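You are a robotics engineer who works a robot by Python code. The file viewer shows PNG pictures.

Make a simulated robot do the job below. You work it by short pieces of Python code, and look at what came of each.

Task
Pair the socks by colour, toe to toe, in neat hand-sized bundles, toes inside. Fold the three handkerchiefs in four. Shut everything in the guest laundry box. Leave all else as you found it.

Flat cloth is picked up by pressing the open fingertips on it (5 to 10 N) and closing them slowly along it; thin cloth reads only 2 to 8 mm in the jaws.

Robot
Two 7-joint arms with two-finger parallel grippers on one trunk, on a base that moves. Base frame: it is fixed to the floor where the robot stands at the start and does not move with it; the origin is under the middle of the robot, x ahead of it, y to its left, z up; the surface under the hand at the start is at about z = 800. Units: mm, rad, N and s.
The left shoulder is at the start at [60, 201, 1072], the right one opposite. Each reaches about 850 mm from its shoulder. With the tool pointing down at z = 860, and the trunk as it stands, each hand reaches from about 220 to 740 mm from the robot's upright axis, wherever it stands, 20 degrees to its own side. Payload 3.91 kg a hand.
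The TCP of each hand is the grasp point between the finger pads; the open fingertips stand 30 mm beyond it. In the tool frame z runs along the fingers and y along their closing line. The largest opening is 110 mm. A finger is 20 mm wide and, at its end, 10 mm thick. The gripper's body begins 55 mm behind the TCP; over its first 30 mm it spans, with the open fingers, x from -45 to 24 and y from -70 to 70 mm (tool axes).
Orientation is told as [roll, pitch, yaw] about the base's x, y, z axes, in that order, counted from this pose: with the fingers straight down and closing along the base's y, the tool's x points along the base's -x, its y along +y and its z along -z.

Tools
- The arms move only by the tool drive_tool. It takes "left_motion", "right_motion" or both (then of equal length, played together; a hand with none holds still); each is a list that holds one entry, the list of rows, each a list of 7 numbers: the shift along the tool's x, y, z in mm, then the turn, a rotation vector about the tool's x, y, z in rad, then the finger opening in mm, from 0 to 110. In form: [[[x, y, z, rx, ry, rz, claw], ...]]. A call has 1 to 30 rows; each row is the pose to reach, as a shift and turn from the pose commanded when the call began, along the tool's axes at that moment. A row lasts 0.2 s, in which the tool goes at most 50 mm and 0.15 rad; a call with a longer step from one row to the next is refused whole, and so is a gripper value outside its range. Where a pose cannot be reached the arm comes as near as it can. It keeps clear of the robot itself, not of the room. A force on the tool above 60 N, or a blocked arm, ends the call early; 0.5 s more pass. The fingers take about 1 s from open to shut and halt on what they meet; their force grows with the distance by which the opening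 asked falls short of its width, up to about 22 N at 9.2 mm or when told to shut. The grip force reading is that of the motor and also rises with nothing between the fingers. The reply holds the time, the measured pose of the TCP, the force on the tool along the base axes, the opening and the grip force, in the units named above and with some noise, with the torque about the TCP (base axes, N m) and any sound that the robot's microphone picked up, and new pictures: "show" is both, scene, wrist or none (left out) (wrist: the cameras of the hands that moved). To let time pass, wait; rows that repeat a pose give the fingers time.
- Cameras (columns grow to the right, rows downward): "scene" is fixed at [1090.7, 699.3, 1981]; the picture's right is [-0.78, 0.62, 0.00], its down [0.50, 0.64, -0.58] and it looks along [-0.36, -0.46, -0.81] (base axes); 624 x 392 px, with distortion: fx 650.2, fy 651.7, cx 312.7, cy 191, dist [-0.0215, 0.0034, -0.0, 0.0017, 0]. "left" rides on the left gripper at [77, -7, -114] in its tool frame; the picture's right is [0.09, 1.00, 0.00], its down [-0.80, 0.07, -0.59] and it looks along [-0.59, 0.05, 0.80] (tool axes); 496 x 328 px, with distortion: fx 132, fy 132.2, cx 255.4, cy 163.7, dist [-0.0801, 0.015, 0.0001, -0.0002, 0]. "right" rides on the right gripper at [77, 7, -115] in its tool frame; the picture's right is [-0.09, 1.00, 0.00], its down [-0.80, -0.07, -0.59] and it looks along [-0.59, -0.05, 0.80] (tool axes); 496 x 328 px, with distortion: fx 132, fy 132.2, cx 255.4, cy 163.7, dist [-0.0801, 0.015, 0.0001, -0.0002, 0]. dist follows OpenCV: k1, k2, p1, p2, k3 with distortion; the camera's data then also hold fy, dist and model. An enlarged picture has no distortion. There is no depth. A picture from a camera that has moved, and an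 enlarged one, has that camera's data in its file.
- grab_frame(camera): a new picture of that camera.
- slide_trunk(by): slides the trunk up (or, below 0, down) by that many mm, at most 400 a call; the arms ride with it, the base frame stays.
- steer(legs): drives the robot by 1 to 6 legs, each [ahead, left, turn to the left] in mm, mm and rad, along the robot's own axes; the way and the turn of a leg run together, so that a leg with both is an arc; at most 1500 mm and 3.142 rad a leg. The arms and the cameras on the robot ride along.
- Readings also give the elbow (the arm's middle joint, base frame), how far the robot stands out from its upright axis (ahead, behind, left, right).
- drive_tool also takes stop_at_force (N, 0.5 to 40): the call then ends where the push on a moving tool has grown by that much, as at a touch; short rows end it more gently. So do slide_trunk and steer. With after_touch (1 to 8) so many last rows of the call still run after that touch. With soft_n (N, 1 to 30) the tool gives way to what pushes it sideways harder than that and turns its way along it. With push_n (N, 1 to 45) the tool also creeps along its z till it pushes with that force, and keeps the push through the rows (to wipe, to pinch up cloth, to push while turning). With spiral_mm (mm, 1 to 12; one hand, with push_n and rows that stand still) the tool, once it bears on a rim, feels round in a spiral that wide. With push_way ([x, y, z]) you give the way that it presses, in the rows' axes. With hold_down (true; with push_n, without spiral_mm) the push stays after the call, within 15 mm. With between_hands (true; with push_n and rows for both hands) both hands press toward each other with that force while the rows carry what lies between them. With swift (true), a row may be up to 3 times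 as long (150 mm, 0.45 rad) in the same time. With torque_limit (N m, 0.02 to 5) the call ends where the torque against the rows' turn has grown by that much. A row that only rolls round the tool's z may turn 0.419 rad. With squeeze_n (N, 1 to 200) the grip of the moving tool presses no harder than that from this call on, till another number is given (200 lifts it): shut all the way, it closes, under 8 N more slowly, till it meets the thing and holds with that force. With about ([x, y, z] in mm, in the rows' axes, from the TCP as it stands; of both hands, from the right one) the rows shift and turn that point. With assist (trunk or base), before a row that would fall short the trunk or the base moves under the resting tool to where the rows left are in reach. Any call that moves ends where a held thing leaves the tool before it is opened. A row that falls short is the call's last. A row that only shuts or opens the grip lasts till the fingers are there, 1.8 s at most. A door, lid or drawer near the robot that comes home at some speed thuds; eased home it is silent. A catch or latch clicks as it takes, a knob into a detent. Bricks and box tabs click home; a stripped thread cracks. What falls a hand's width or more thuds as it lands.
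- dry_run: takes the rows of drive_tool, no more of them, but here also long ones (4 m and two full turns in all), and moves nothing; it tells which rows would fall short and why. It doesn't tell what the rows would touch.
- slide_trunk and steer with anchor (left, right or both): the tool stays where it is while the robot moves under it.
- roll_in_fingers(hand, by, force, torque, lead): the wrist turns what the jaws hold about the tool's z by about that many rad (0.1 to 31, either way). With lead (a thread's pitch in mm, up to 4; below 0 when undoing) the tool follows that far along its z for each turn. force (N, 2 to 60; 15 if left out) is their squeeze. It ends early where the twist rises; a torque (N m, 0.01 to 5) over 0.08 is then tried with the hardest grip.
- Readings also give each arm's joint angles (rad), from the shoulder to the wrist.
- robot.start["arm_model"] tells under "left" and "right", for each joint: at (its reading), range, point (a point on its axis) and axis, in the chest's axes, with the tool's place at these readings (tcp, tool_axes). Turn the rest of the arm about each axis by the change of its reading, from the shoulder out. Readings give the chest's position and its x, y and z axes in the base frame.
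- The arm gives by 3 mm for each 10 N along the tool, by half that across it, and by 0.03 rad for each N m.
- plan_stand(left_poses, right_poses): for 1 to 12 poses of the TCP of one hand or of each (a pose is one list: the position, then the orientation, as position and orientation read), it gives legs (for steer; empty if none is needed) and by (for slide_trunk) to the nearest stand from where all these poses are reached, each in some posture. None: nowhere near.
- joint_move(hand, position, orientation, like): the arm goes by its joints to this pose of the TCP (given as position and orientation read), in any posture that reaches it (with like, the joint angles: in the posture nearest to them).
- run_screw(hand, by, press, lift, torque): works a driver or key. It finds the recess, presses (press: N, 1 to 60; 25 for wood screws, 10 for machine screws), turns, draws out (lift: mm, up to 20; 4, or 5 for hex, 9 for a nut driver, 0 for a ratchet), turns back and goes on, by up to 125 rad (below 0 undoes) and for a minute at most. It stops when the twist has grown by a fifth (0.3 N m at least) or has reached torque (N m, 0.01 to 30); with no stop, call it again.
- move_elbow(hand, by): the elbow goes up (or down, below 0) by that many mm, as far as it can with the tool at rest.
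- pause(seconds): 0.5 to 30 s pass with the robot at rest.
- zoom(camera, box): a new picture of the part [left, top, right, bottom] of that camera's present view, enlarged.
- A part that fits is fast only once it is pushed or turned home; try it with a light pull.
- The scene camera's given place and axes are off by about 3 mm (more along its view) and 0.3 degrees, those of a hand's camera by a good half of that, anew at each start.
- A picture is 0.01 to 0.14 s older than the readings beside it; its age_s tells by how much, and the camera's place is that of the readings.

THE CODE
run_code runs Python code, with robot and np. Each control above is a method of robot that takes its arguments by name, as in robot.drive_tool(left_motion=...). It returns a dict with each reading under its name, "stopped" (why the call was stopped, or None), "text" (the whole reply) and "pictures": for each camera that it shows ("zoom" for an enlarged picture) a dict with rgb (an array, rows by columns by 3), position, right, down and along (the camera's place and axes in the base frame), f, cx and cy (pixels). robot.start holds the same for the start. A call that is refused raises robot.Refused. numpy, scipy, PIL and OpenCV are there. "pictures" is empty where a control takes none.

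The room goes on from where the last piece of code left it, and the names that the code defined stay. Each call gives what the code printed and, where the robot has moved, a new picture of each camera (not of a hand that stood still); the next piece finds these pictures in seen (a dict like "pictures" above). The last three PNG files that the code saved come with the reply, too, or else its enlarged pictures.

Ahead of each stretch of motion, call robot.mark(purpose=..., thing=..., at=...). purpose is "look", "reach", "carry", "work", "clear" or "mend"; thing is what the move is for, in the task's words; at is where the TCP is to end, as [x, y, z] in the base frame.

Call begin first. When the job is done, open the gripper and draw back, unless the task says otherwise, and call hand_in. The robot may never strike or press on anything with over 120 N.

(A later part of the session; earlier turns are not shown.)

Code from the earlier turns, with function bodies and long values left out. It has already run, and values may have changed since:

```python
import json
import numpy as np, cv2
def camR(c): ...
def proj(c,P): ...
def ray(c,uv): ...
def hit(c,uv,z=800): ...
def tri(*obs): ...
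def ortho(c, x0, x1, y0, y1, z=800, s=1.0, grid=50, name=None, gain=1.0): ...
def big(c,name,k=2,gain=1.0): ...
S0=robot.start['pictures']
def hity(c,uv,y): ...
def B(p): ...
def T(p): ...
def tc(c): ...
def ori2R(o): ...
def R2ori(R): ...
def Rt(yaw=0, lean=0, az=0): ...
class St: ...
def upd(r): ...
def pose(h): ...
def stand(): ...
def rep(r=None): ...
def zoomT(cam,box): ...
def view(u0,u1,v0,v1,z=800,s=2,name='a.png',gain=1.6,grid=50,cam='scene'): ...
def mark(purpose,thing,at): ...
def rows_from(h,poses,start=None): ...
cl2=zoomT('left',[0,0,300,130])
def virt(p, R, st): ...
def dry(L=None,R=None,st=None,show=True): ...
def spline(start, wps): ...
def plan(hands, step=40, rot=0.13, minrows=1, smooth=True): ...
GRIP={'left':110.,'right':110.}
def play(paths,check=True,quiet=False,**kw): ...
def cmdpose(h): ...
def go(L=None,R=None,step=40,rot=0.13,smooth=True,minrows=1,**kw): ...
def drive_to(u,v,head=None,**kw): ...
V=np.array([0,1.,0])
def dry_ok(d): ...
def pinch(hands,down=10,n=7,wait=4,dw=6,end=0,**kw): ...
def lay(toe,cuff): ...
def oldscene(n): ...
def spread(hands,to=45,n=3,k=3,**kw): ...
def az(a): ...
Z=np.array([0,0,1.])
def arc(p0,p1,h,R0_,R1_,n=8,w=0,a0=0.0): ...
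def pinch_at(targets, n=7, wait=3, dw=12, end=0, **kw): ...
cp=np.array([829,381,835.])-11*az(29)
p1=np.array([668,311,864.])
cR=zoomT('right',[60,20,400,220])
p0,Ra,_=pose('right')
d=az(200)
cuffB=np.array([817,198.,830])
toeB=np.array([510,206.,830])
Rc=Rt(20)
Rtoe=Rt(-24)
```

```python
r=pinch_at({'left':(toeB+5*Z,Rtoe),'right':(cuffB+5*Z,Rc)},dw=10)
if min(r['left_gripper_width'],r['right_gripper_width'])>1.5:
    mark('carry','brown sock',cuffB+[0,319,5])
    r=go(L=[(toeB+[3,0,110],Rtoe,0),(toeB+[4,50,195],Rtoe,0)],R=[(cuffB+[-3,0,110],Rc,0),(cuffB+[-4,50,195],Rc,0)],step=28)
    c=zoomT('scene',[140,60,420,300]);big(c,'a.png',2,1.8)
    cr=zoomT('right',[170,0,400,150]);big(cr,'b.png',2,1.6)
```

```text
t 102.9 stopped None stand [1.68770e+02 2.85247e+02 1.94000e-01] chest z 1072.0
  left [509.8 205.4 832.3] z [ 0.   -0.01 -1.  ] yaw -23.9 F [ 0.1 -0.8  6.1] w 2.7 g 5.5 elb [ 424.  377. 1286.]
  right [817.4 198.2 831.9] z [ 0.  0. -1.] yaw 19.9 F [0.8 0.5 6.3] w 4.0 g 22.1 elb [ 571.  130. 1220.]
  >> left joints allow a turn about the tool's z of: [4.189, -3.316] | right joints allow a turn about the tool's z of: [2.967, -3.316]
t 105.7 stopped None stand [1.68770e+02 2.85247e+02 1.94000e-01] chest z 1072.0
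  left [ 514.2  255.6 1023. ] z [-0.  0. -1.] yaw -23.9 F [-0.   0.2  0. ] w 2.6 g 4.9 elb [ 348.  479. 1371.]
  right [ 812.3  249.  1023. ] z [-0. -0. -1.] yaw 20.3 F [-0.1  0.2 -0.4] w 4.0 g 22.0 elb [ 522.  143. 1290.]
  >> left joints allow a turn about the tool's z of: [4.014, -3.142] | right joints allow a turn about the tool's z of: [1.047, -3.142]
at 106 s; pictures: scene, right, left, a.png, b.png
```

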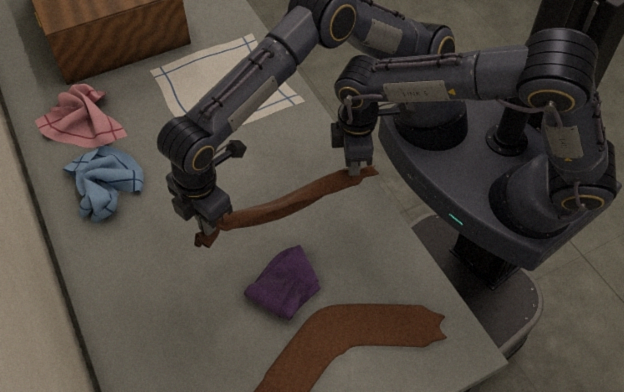

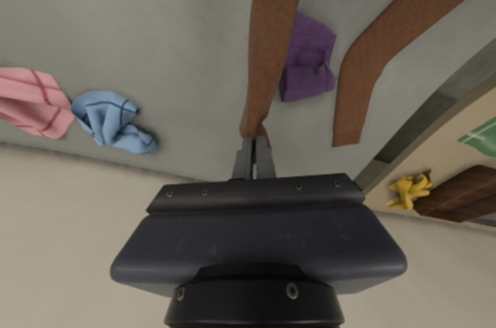

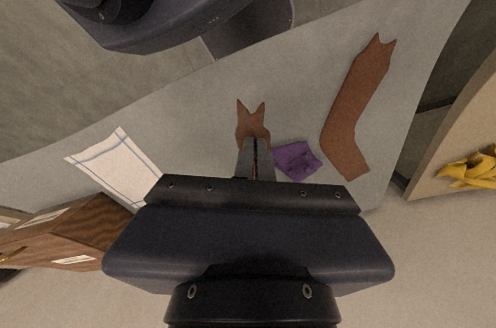

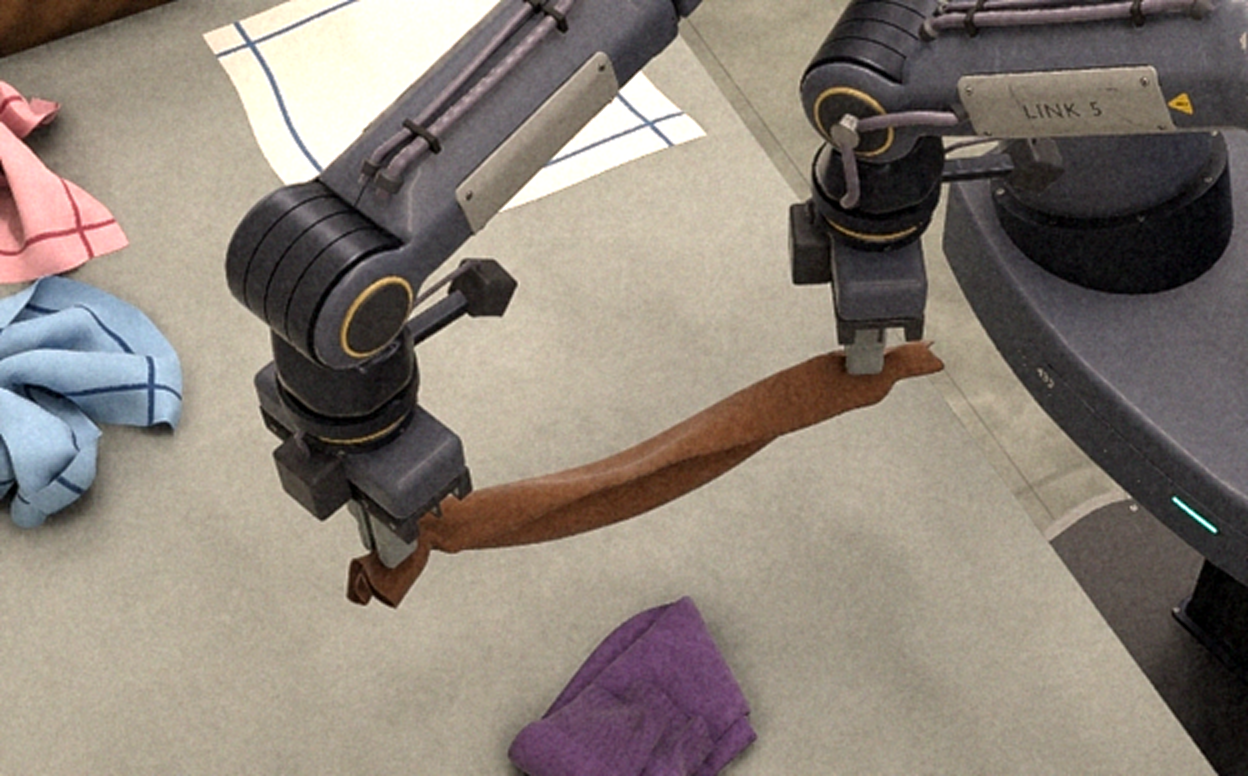

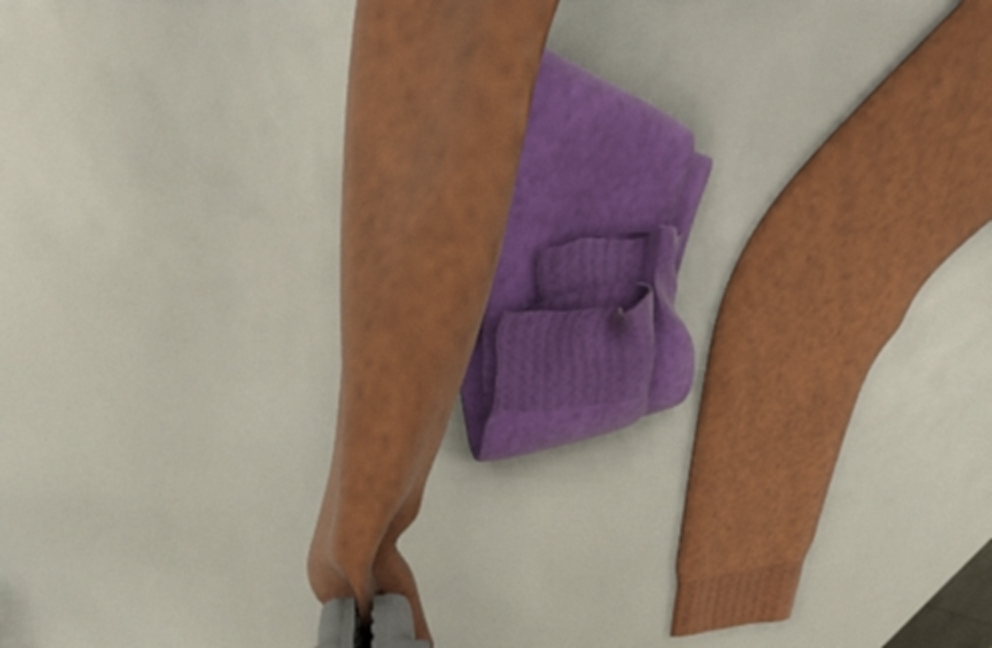

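```python
for uv in [(640,517),(690,495)]:
    for z in (870,880,890,900,910):
        p=hit(c,np.array(uv)/2,z);print(uv,p.round(),round(np.hypot(p[1]-1-252,z-995)))
ortho(tc(seen['right']),560,900,200,640,z=803,s=2,name='a.png',gain=1.6);
ortho(tc(seen['left']),380,900,200,700,z=803,s=2,name='b.png',gain=1.6);
```

```text
(640, 517) [654. 223. 870.] 128
(640, 517) [656. 229. 880.] 117
(640, 517) [659. 235. 890.] 106
(640, 517) [661. 241. 900.] 96
(640, 517) [664. 247. 910.] 85
(690, 495) [618. 223. 870.] 129
(690, 495) [621. 229. 880.] 117
(690, 495) [624. 235. 890.] 107
(690, 495) [627. 241. 900.] 96
(690, 495) [630. 247. 910.] 85
at 106 s; pictures: a.png, b.png
```

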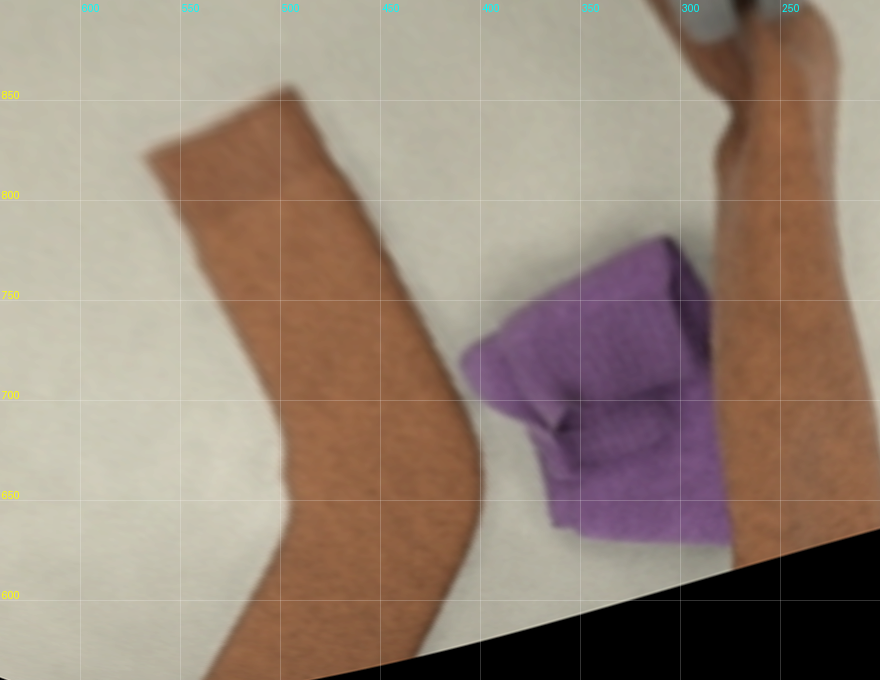

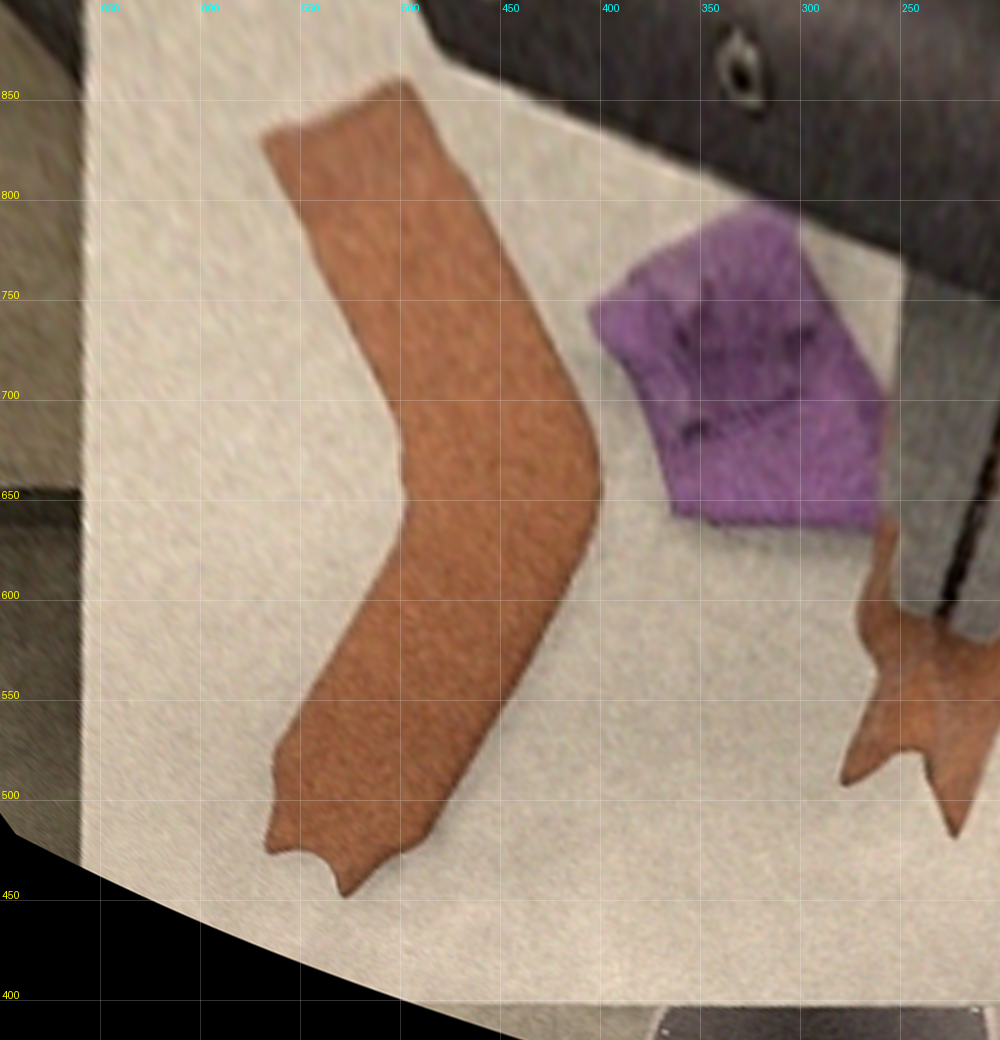

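```python
c0=robot.start['pictures']
csb=tc(S0['scene'])
# base top: screw heads seen by both the scene camera and the left camera at the start
cz0=dict(position=S0['scene']['position'],right=S0['scene']['right'],down=S0['scene']['down'],along=S0['scene']['along'],**{k:json.load(open('pics/007_zoom.json'))[k] for k in ('f','cx','cy')})
P,e=tri((tc(cz0),np.array([753,686])/2),(cl2,np.array([746,84])/2));print(B(P),e)
for uv in [(600,108),(720,130),(775,105),(805,50)]: print(B(hit(cl2,np.array(uv)/2,P[2]-10)).round())
```

```text
[201.05923422 191.13722768 302.29873445] [24. 24.]
[244. -19. 292.]
[250. 132. 292.]
[222. 203. 292.]
[175. 239. 292.]
at 106 s; pictures: none, as the robot has not moved
```

```python
drive_to(166,445)
offs=[(-92,172),(-90,115),(-58,96),(-31,72),(-12,41),(-5,18),(-3,8)]
tB=toeB+319*V;cB=cuffB+319*V
r=go(L=[(tB+[3 if dz>60 else 0,dv,dz],Rtoe,0) for dv,dz in offs],R=[(cB+[-3 if dz>60 else 0,dv,dz],Rc,0) for dv,dz in offs],step=[22,18,14,14,14,12,10])
cz,raw=view(420,900,340,640,z=806,s=2,gain=2.0)
cr=zoomT('right',[150,0,370,170]);big(cr,'b.png',2,1.8)
```

```text
t 108.1 stopped None stand [1.64725e+02 4.44399e+02 1.92000e-01] chest z 1072.0
  left [ 511.6  414.6 1022.9] z [-0.  0. -1.] yaw -23.8 F [0.2 0.1 0. ] w 2.6 g 5.0 elb [ 345.  638. 1371.]
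  right [ 809.3  408.1 1022.9] z [-0. -0. -1.] yaw 20.4 F [-0.2  0.3 -0.1] w 4.0 g 22.0 elb [ 520.  302. 1291.]
t 112.6 stopped None stand [1.64706e+02 4.44498e+02 1.92000e-01] chest z 1072.0
  left [509.  522.  838.5] z [ 0. -0. -1.] yaw -23.9 F [0.  0.  0.5] w 2.6 g 5.1 elb [ 416.  635. 1321.]
  right [816.7 514.4 838.9] z [ 0.    0.01 -1.  ] yaw 19.9 F [ 0.3 -0.   1.3] w 4.0 g 22.4 elb [ 565.  378. 1176.]
  >> left joints allow a turn about the tool's z of: [4.014, -4.014] | right joints allow a turn about the tool's z of: [3.142, -3.316]
at 113 s; pictures: scene, right, left, a.png, b.png
```

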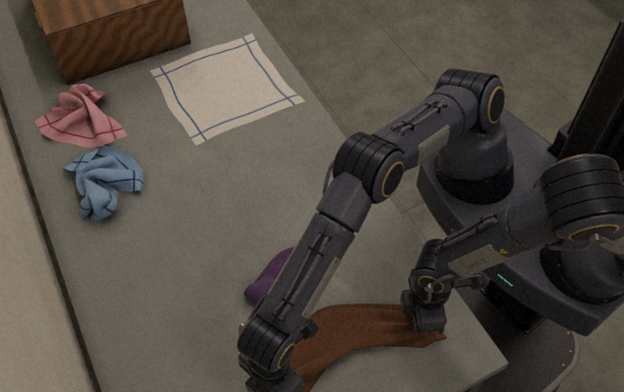

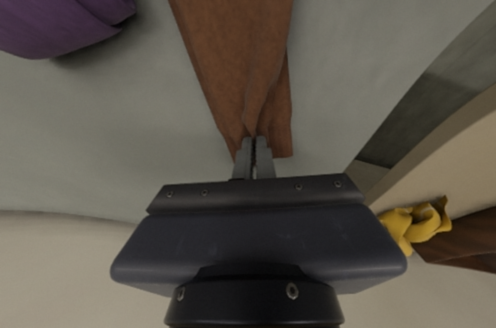

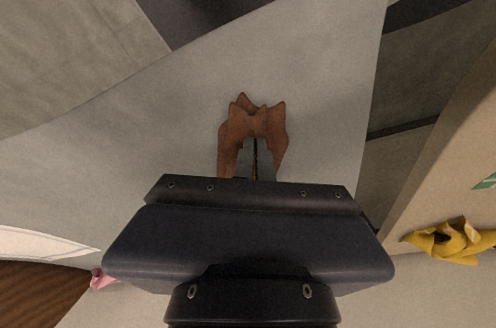

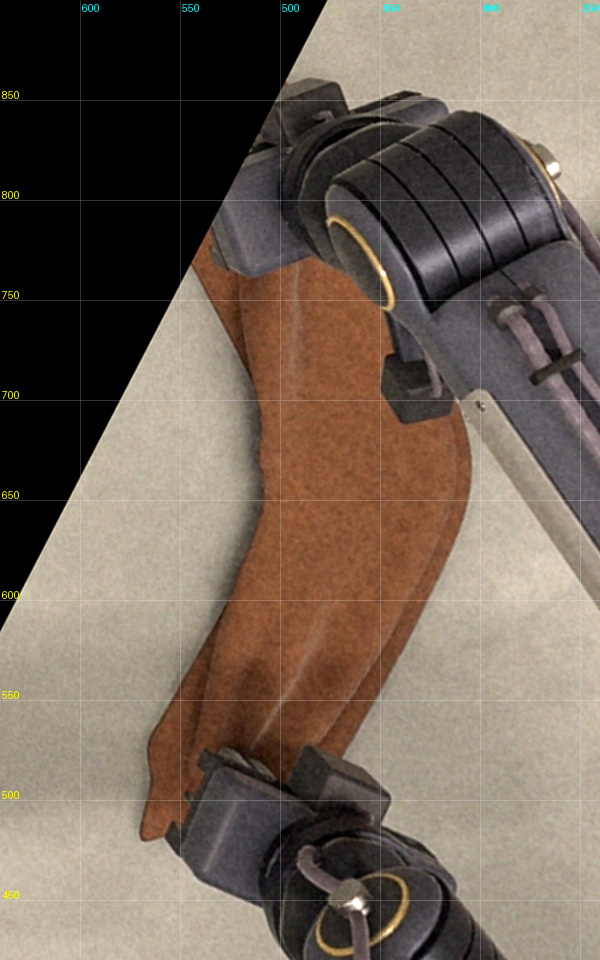

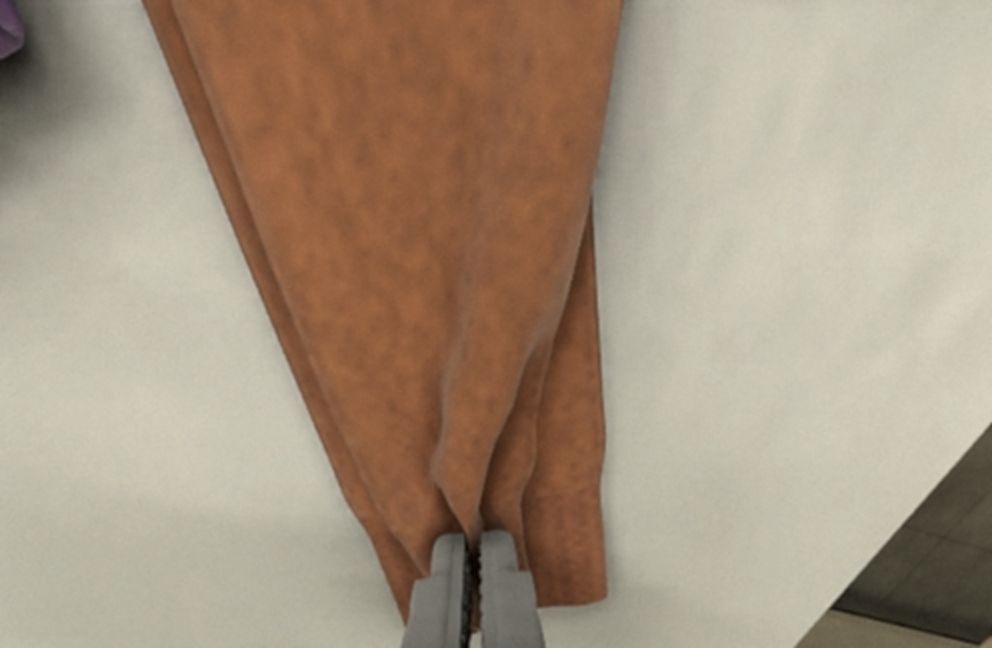

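```python
mark('clear','brown sock',cB)
r=spread(['left','right'],to=36,k=2)
cL=zoomT('left',[180,60,330,190]);cR=zoomT('right',[170,0,340,190])
ortho(cL,420,580,450,610,z=805,s=4,name='a.png',gain=2,grid=20);
ortho(cR,700,900,430,610,z=805,s=4,name='b.png',gain=2,grid=20);
```

```text
t 118.9 stopped None stand [1.64706e+02 4.44498e+02 1.92000e-01] chest z 1072.0
  left [510.1 522.2 837.4] z [-0. -0. -1.] yaw -23.8 F [0. 0. 0.] w 36.5 g 0.1 elb [ 417.  636. 1320.]
  right [816.5 514.  834.7] z [-0.  0. -1.] yaw 19.9 F [0.3 0.6 2. ] w 35.7 g 0.0 elb [ 565.  378. 1173.]
  >> left joints allow a turn about the tool's z of: [4.014, -4.014] | right joints allow a turn about the tool's z of: [3.142, -3.316]
at 120 s; pictures: scene, right, left, a.png, b.png
```

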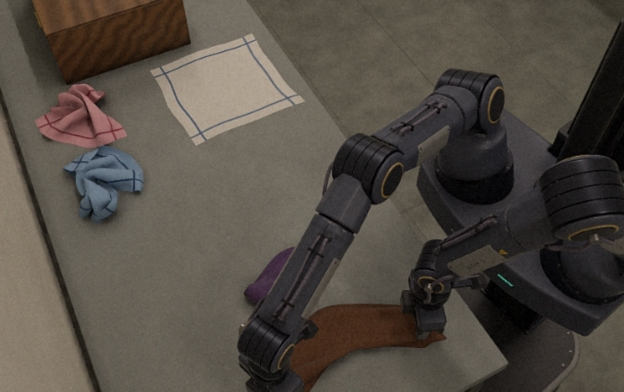

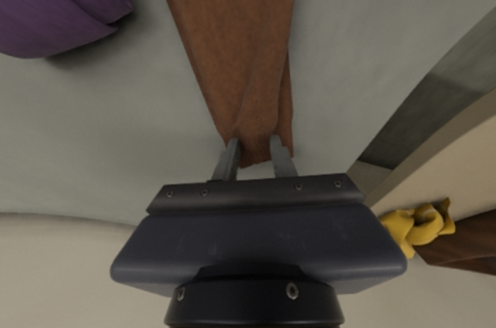

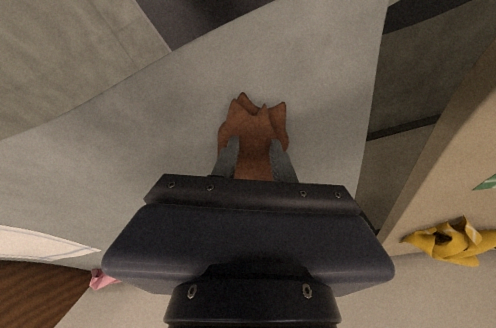

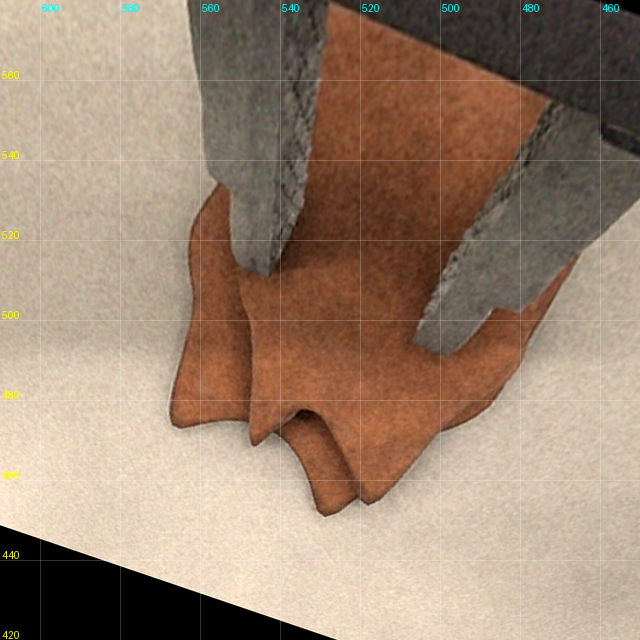

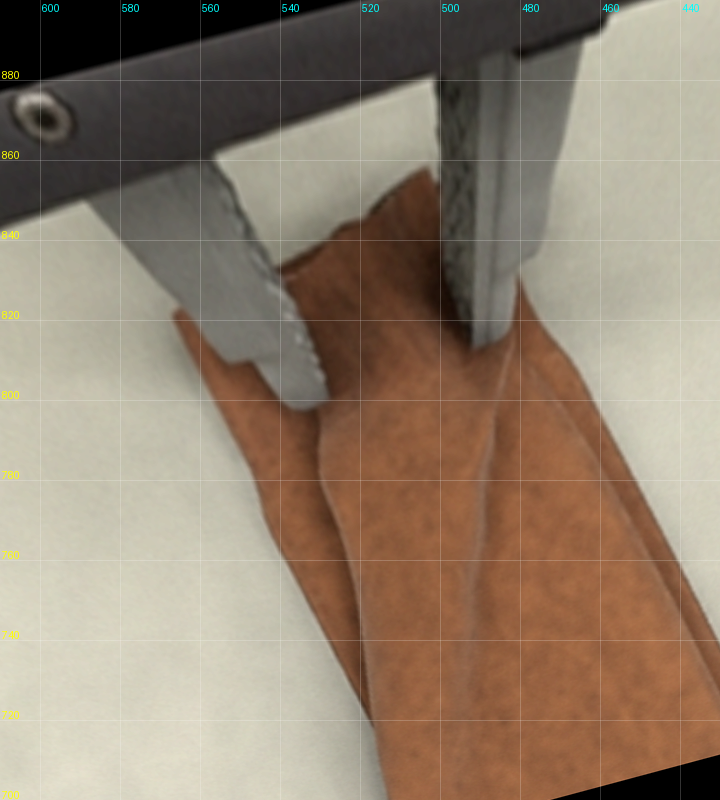

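```python
tp=np.array([503,521,830.])
pl=pose('left')[0];pr=pose('right')[0]
mark('reach','brown socks, toes',tp)
r=go(L=[(pl+22*Z,Rt(-26),38),(tp+[0,0,34],Rt(-112),36),(tp+15*Z,Rt(-119),36)],
     R=[(pr+30*Z,Rt(20),40),(np.array([815,320,925.]),Rt(106),36),(np.array([812,300,925.]),Rt(116),36)],step=[20,40,20],rot=0.14)
cz,raw=view(420,900,340,640,z=806,s=2,gain=2.0)
cL=zoomT('left',[170,30,400,190]);ortho(cL,420,700,400,610,z=806,s=3,name='b.png',gain=2,grid=20);
```

```text
t 123.1 stopped None stand [1.64706e+02 4.44498e+02 1.92000e-01] chest z 1072.0
  left [502.7 520.3 844.5] z [-0.  0. -1.] yaw -119.4 F [0.1 0.  0.3] w 36.5 g 0.0 elb [ 437.  702. 1295.]
  right [812.7 299.6 924.7] z [ 0.01 -0.   -1.  ] yaw 116.1 F [ 0.5  0.3 -0.2] w 36.6 g 0.1 elb [ 540.  208. 1262.]
  >> left joints allow a turn about the tool's z of: [2.269, -5.585] | right joints allow a turn about the tool's z of: [5.411, -1.396]
at 123 s; pictures: scene, right, left, a.png, b.png
```

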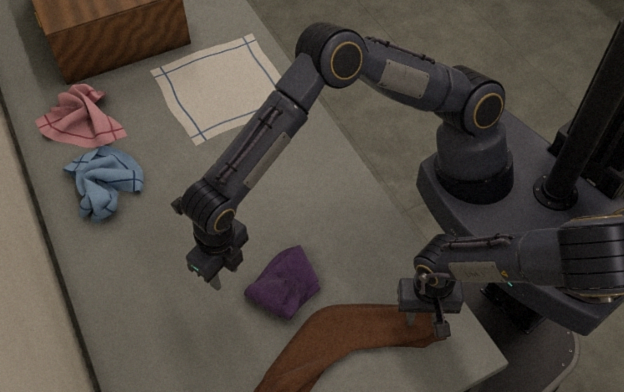

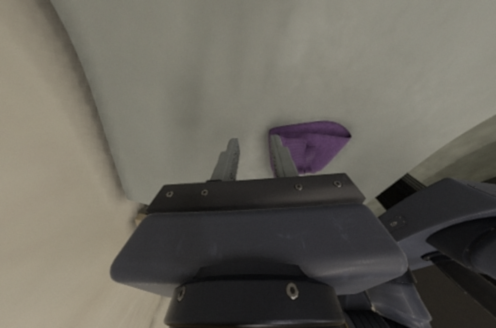

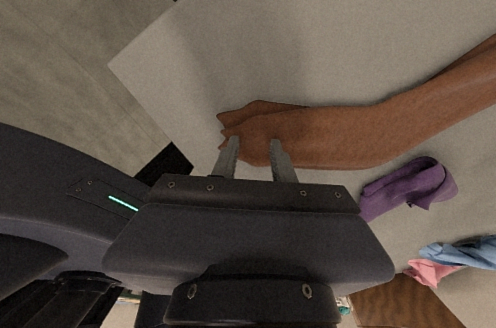

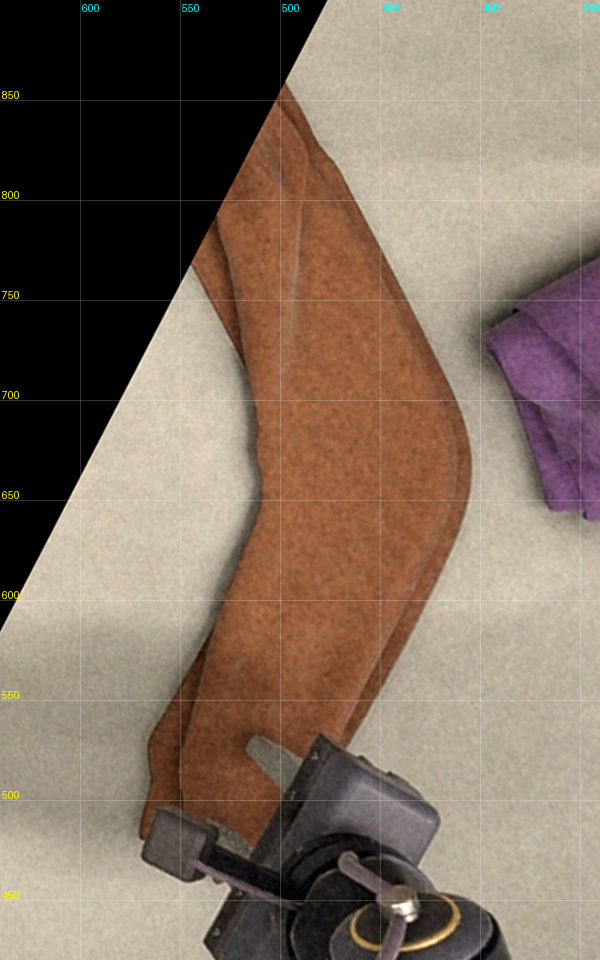

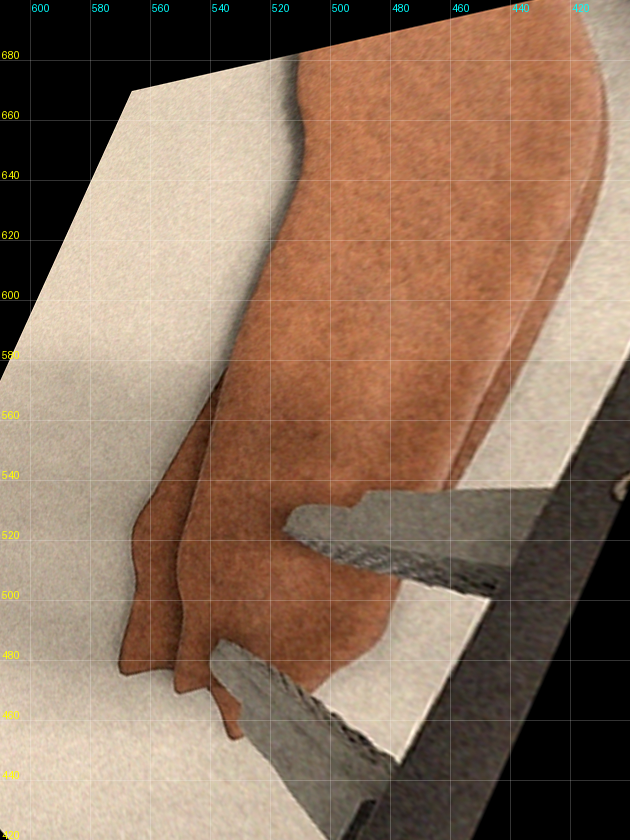

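```python
r=pinch_at({'left':(np.array([501,523,837.]),Rt(-119))},dw=12,n=8)
cL=zoomT('left',[170,30,400,190]);big(cL,'b.png',2,2)
cz,raw=view(420,900,340,640,z=806,s=2,gain=2.0)
```

```text
t 130.2 stopped None stand [1.64706e+02 4.44498e+02 1.92000e-01] chest z 1072.0
  left [501.9 522.2 834. ] z [ 0.  0. -1.] yaw -118.7 F [ 0.9 -0.2  7.7] w 5.4 g 4.9 elb [ 441.  698. 1291.]
  right [812.6 299.9 924.8] z [ 0.01 -0.   -1.  ] yaw 115.9 F [ 0.   0.  -0.1] w 36.6 g 0.1 elb [ 541.  208. 1262.]
  >> left joints allow a turn about the tool's z of: [2.269, -5.76]
at 130 s; pictures: scene, left, b.png, a.png
```

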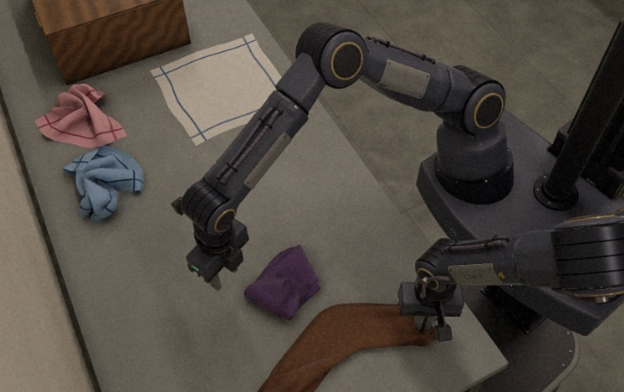

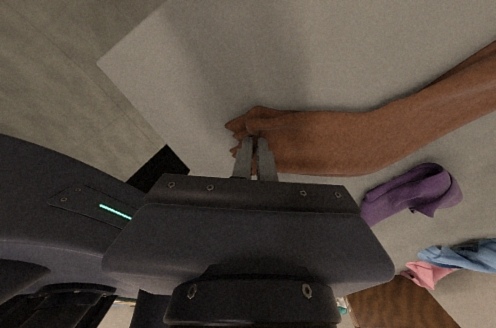

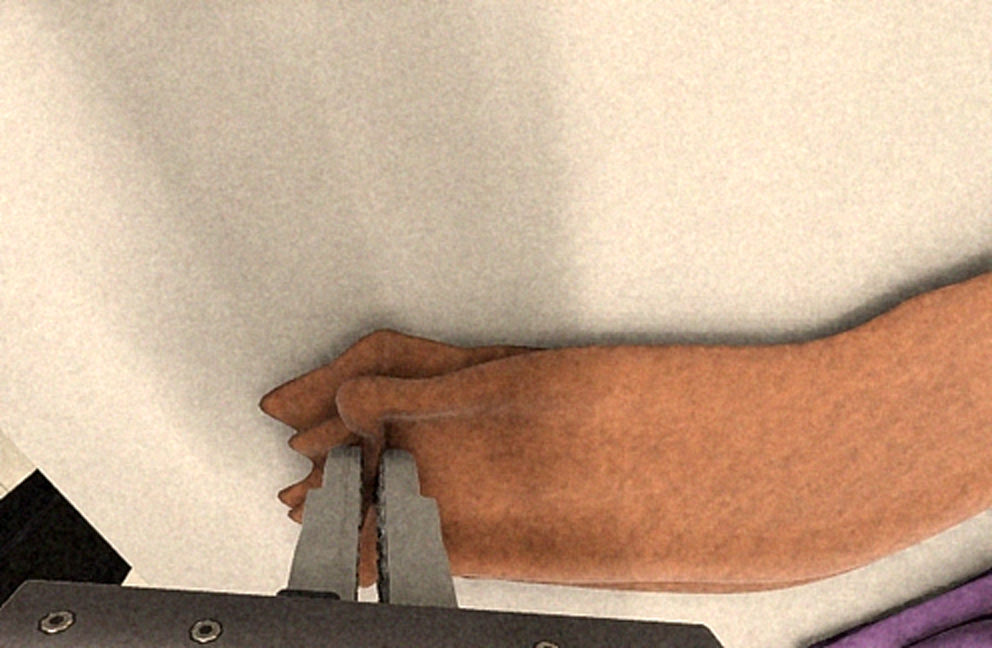

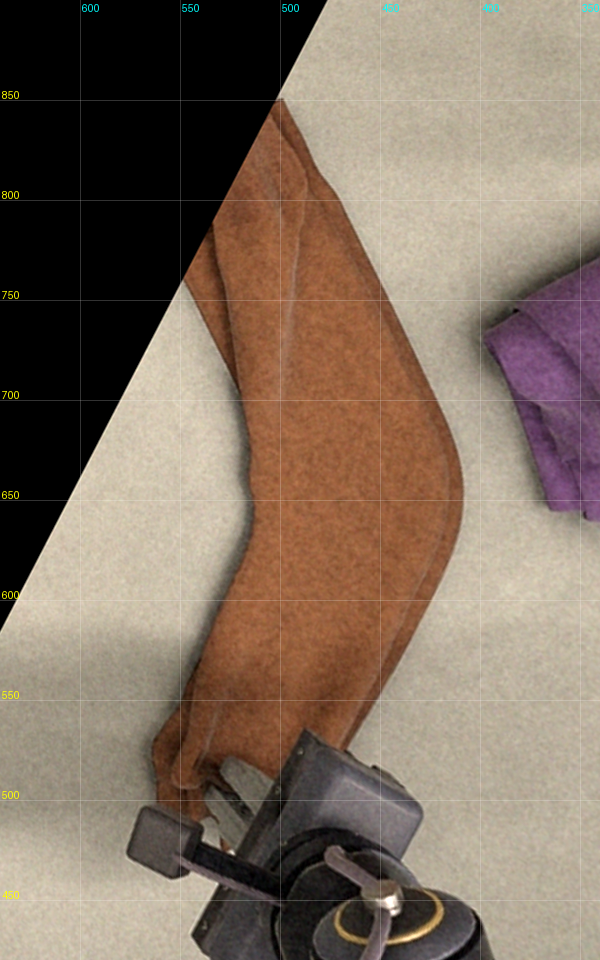

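```python
p0,Ra,_=pose('left');p1=np.array([600,481,850.])
mark('work','brown socks',p1)
r=go(L=arc(p0,p1,46,Ra,Rt(-116),n=6),step=13)
cL=zoomT('left',[120,20,420,200]);big(cL,'b.png',2,2)
cz,raw=view(420,900,340,640,z=810,s=2,gain=2.0)
```

```text
t 133.2 stopped None stand [1.64706e+02 4.44498e+02 1.92000e-01] chest z 1072.0
  left [598.9 481.4 849.3] z [-0.  0. -1.] yaw -116.3 F [0.2 0.1 0.3] w 4.6 g 3.8 elb [ 469.  683. 1257.]
  right [812.6 299.8 924.8] z [ 0.01 -0.   -1.  ] yaw 115.9 F [-0.2  0.3 -0.1] w 36.6 g 0.0 elb [ 540.  208. 1262.]
  >> left joints allow a turn about the tool's z of: [2.094, -5.411]
at 133 s; pictures: scene, left, b.png, a.png
```

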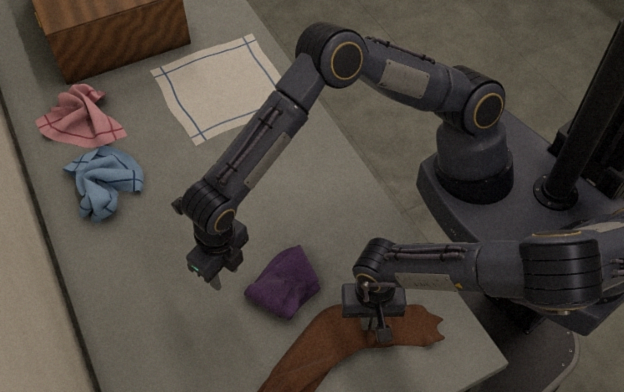

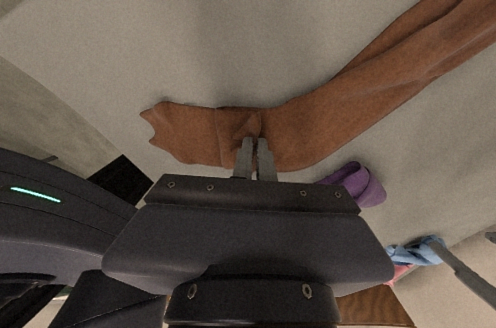

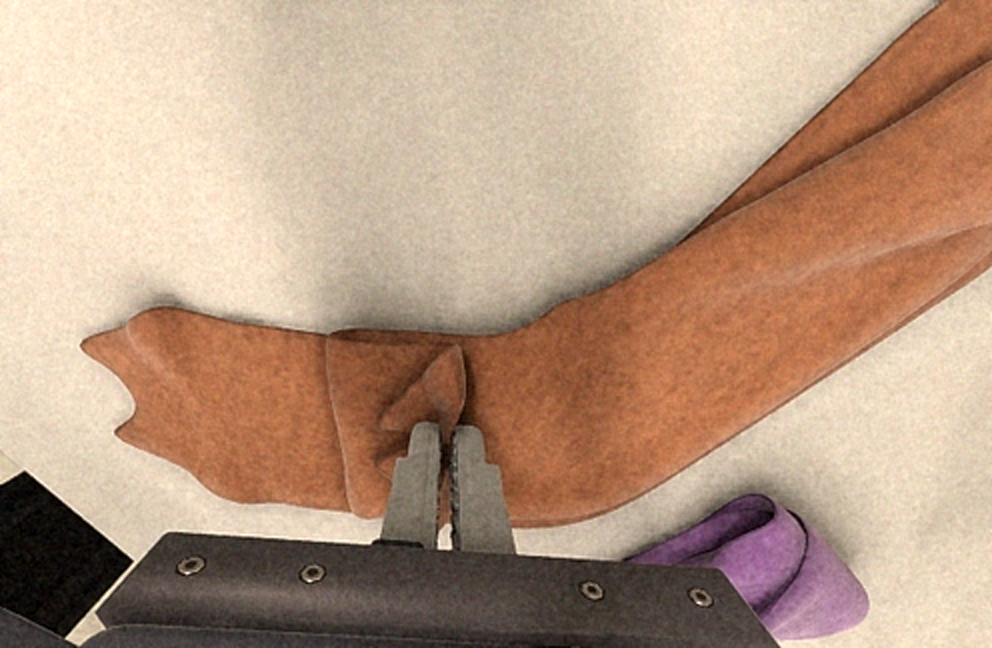

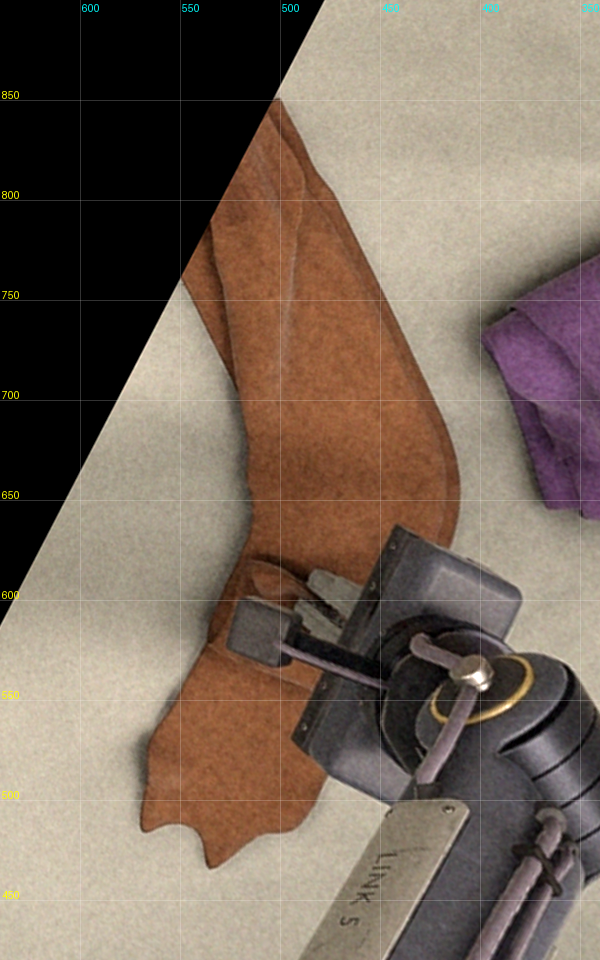

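```python
p0,Ra,_=pose('left');d=az(-26)
mark('clear','brown socks',p0+30*d+40*Z)
r=go(L=[(p0+3*d,Ra,16),(p0+8*d,Ra,26),(p0+36*d,Ra,28),(p0+38*d+40*Z,Ra,32)],step=[1.5,3,12,22],quiet=True)
tp=np.array([474,541,830.])+15*az(-29)
mark('mend','brown socks, lower toe',tp)
r=go(L=[(tp+[14,-8,48],Rt(-119),36),(tp+13*Z,Rt(-119),36)],step=[40,22])
cL=zoomT('left',[170,30,420,200]);big(cL,'b.png',2,2);ortho(cL,420,700,400,610,z=803,s=3,name='a.png',gain=2,grid=20);
```

```text
t 137.2 stopped None stand [1.64706e+02 4.44498e+02 1.92000e-01] chest z 1071.9
  left [487.2 533.7 842.2] z [ 0. -0. -1.] yaw -118.7 F [-0.1 -0.2  0. ] w 34.7 g 0.2 elb [ 430.  707. 1302.]
  right [812.6 300.1 924.8] z [ 0.01 -0.   -1.  ] yaw 115.9 F [-0.   0.2  0. ] w 36.6 g 0.1 elb [ 541.  208. 1262.]
  >> left joints allow a turn about the tool's z of: [2.443, -5.76]
at 137 s; pictures: scene, left, b.png, a.png
```

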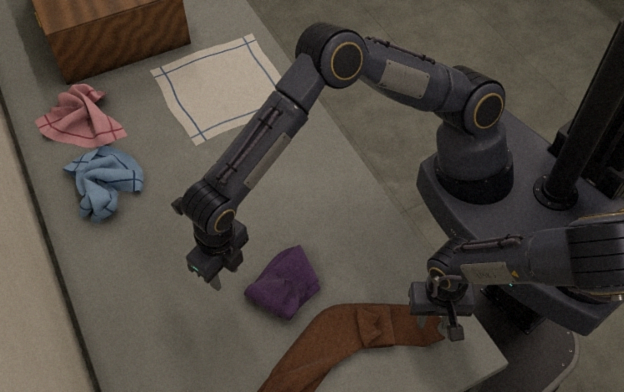

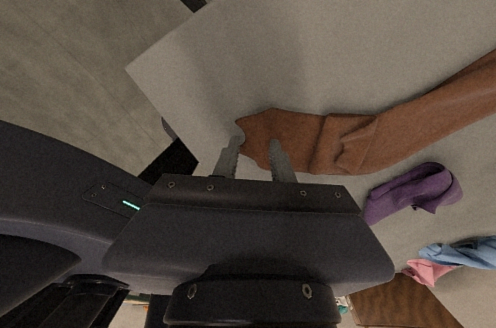

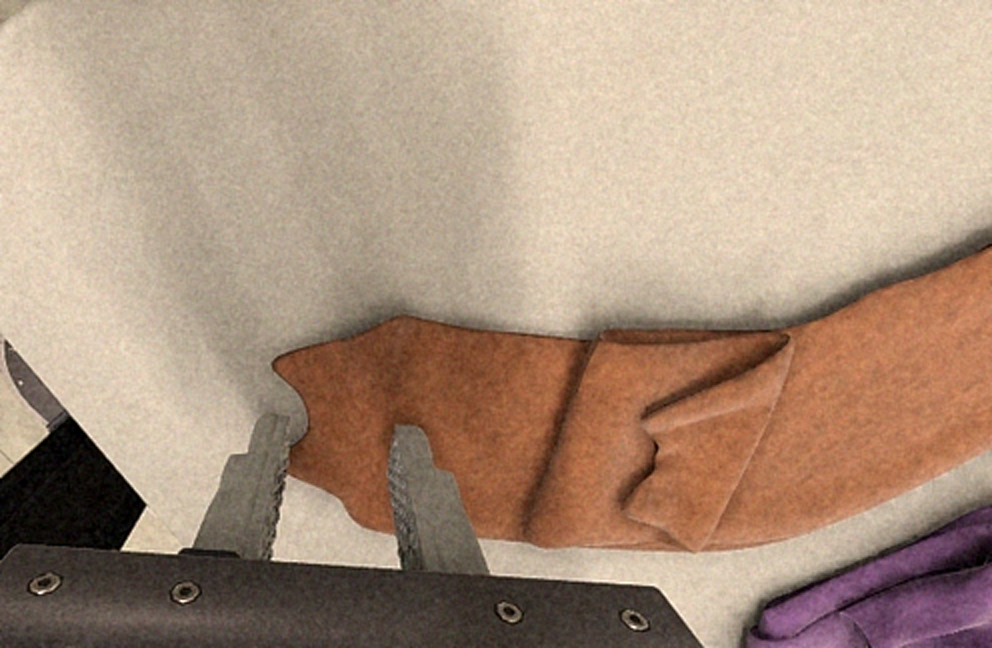

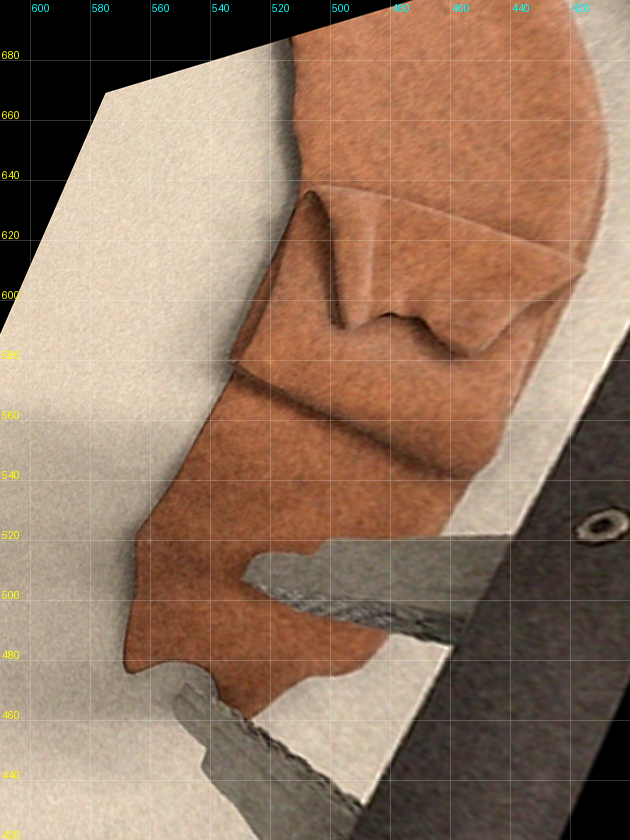

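```python
r=pinch_at({'left':(tp+[1.5,-1,5],Rt(-119))},dw=12,n=7)
if r['left_gripper_width']>1.8:
    p0,Ra,_=pose('left');p1=np.array([588,482,852.])
    mark('work','brown socks',p1)
    r=go(L=arc(p0,p1,48,Ra,Rt(-117),n=6),step=13)
cL=zoomT('left',[120,20,420,200]);big(cL,'b.png',2,2)
ortho(cL,480,720,400,610,z=812,s=3,name='a.png',gain=2,grid=20);
```

```text
t 144.1 stopped None stand [1.64706e+02 4.44498e+02 1.92000e-01] chest z 1071.9
  left [489.4 531.8 832.1] z [-0. -0. -1.] yaw -119.2 F [ 1.  -0.2  7. ] w 4.6 g 3.5 elb [ 437.  702. 1295.]
  right [812.6 299.9 924.8] z [ 0.01 -0.   -1.  ] yaw 115.9 F [ 0.1  0.2 -0.2] w 36.6 g 0.0 elb [ 541.  208. 1262.]
  >> left joints allow a turn about the tool's z of: [2.443, -5.76]
t 147.8 stopped None stand [1.64706e+02 4.44498e+02 1.92000e-01] chest z 1071.8
  left [587.1 482.8 852. ] z [-0. -0. -1.] yaw -116.8 F [-0.1  0.1  0. ] w 4.6 g 3.5 elb [ 465.  685. 1263.]
  right [812.7 299.9 924.7] z [ 0.01 -0.   -1.  ] yaw 115.9 F [ 0.   0.  -0.2] w 36.6 g 0.0 elb [ 540.  208. 1262.]
  >> left joints allow a turn about the tool's z of: [2.094, -5.411]
at 148 s; pictures: scene, left, b.png, a.png
```

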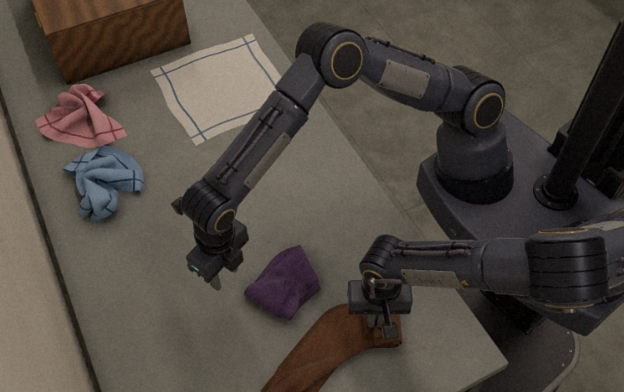

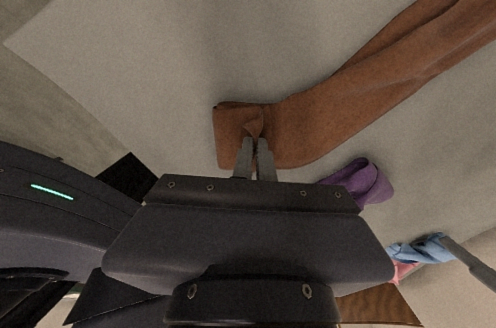

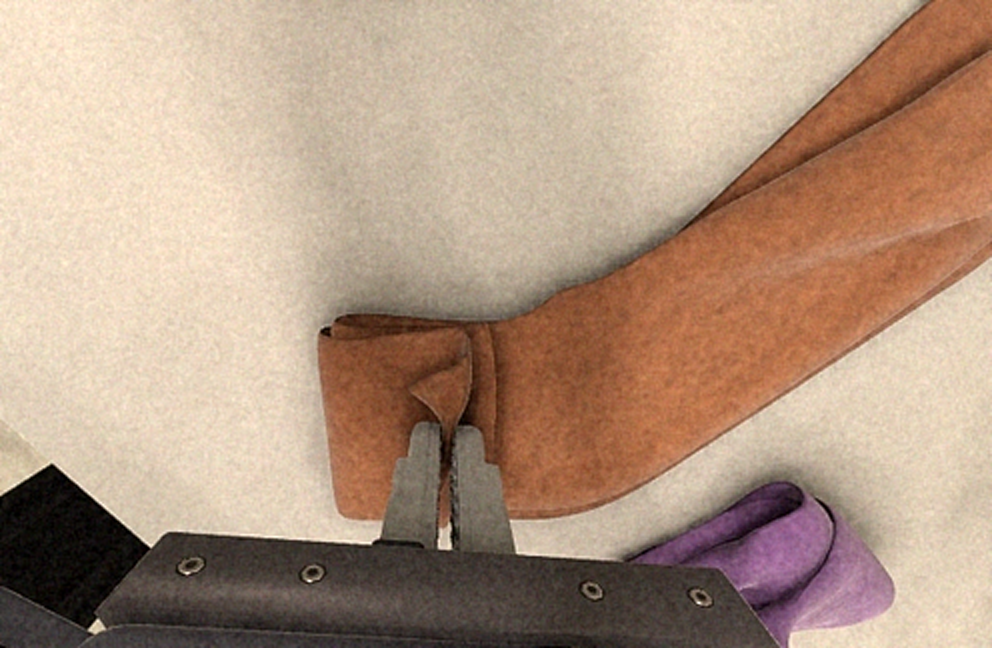

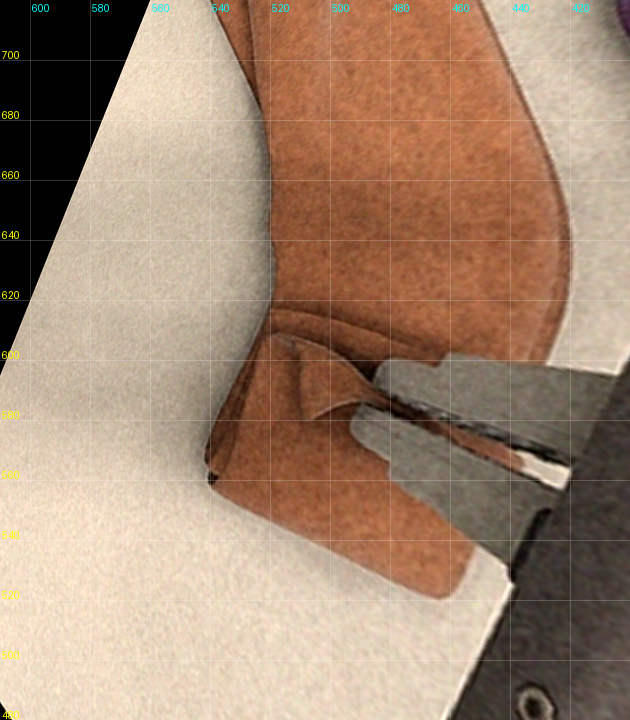

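```python
p0,Ra,_=pose('left');d=az(-25)
ce=np.array([539,499,830.])
tp=ce+15*d;Rk=Rt(-115,lean=10,az=-25)
# tips swing toward the heel: the outer finger is the lower one
print([ (Rk@np.array([0,s*20,30])).round(1) for s in (1,-1)])
tpc=tp-Rk[:,2]*30*np.array([1,1,0])
mark('reach','brown socks, toe pack',tpc)
r=go(L=[(p0+3*d,Ra,16),(p0+7*d+2*Z,Ra,28),(p0+10*d+32*Z,Ra,36),(tpc+45*Z,Rk,42),(tpc+24*Z,Rk,42)],step=[1.5,3,18,25,16])
cL=zoomT('left',[150,20,420,200]);big(cL,'b.png',2,2)
ortho(cL,480,720,400,610,z=810,s=3,name='a.png',gain=2,grid=20);
```

```text
[array([ 22.6, -10.5, -26.1]), array([-13.1,   6.1, -33. ])]
t 150.1 stopped None stand [1.64706e+02 4.44498e+02 1.92000e-01] chest z 1071.8
  left [547.9 494.6 854.1] z [ 0.16 -0.07 -0.98] yaw -115.0 F [0. 0. 0.] w 40.5 g 0.0 elb [ 431.  681. 1305.]
  right [812.8 299.9 924.5] z [ 0.01 -0.   -1.  ] yaw 115.9 F [0.1 0.2 0.1] w 36.6 g 0.1 elb [ 541.  208. 1262.]
  >> left joints allow a turn about the tool's z of: [2.443, -5.585]
at 150 s; pictures: scene, left, b.png, a.png
```

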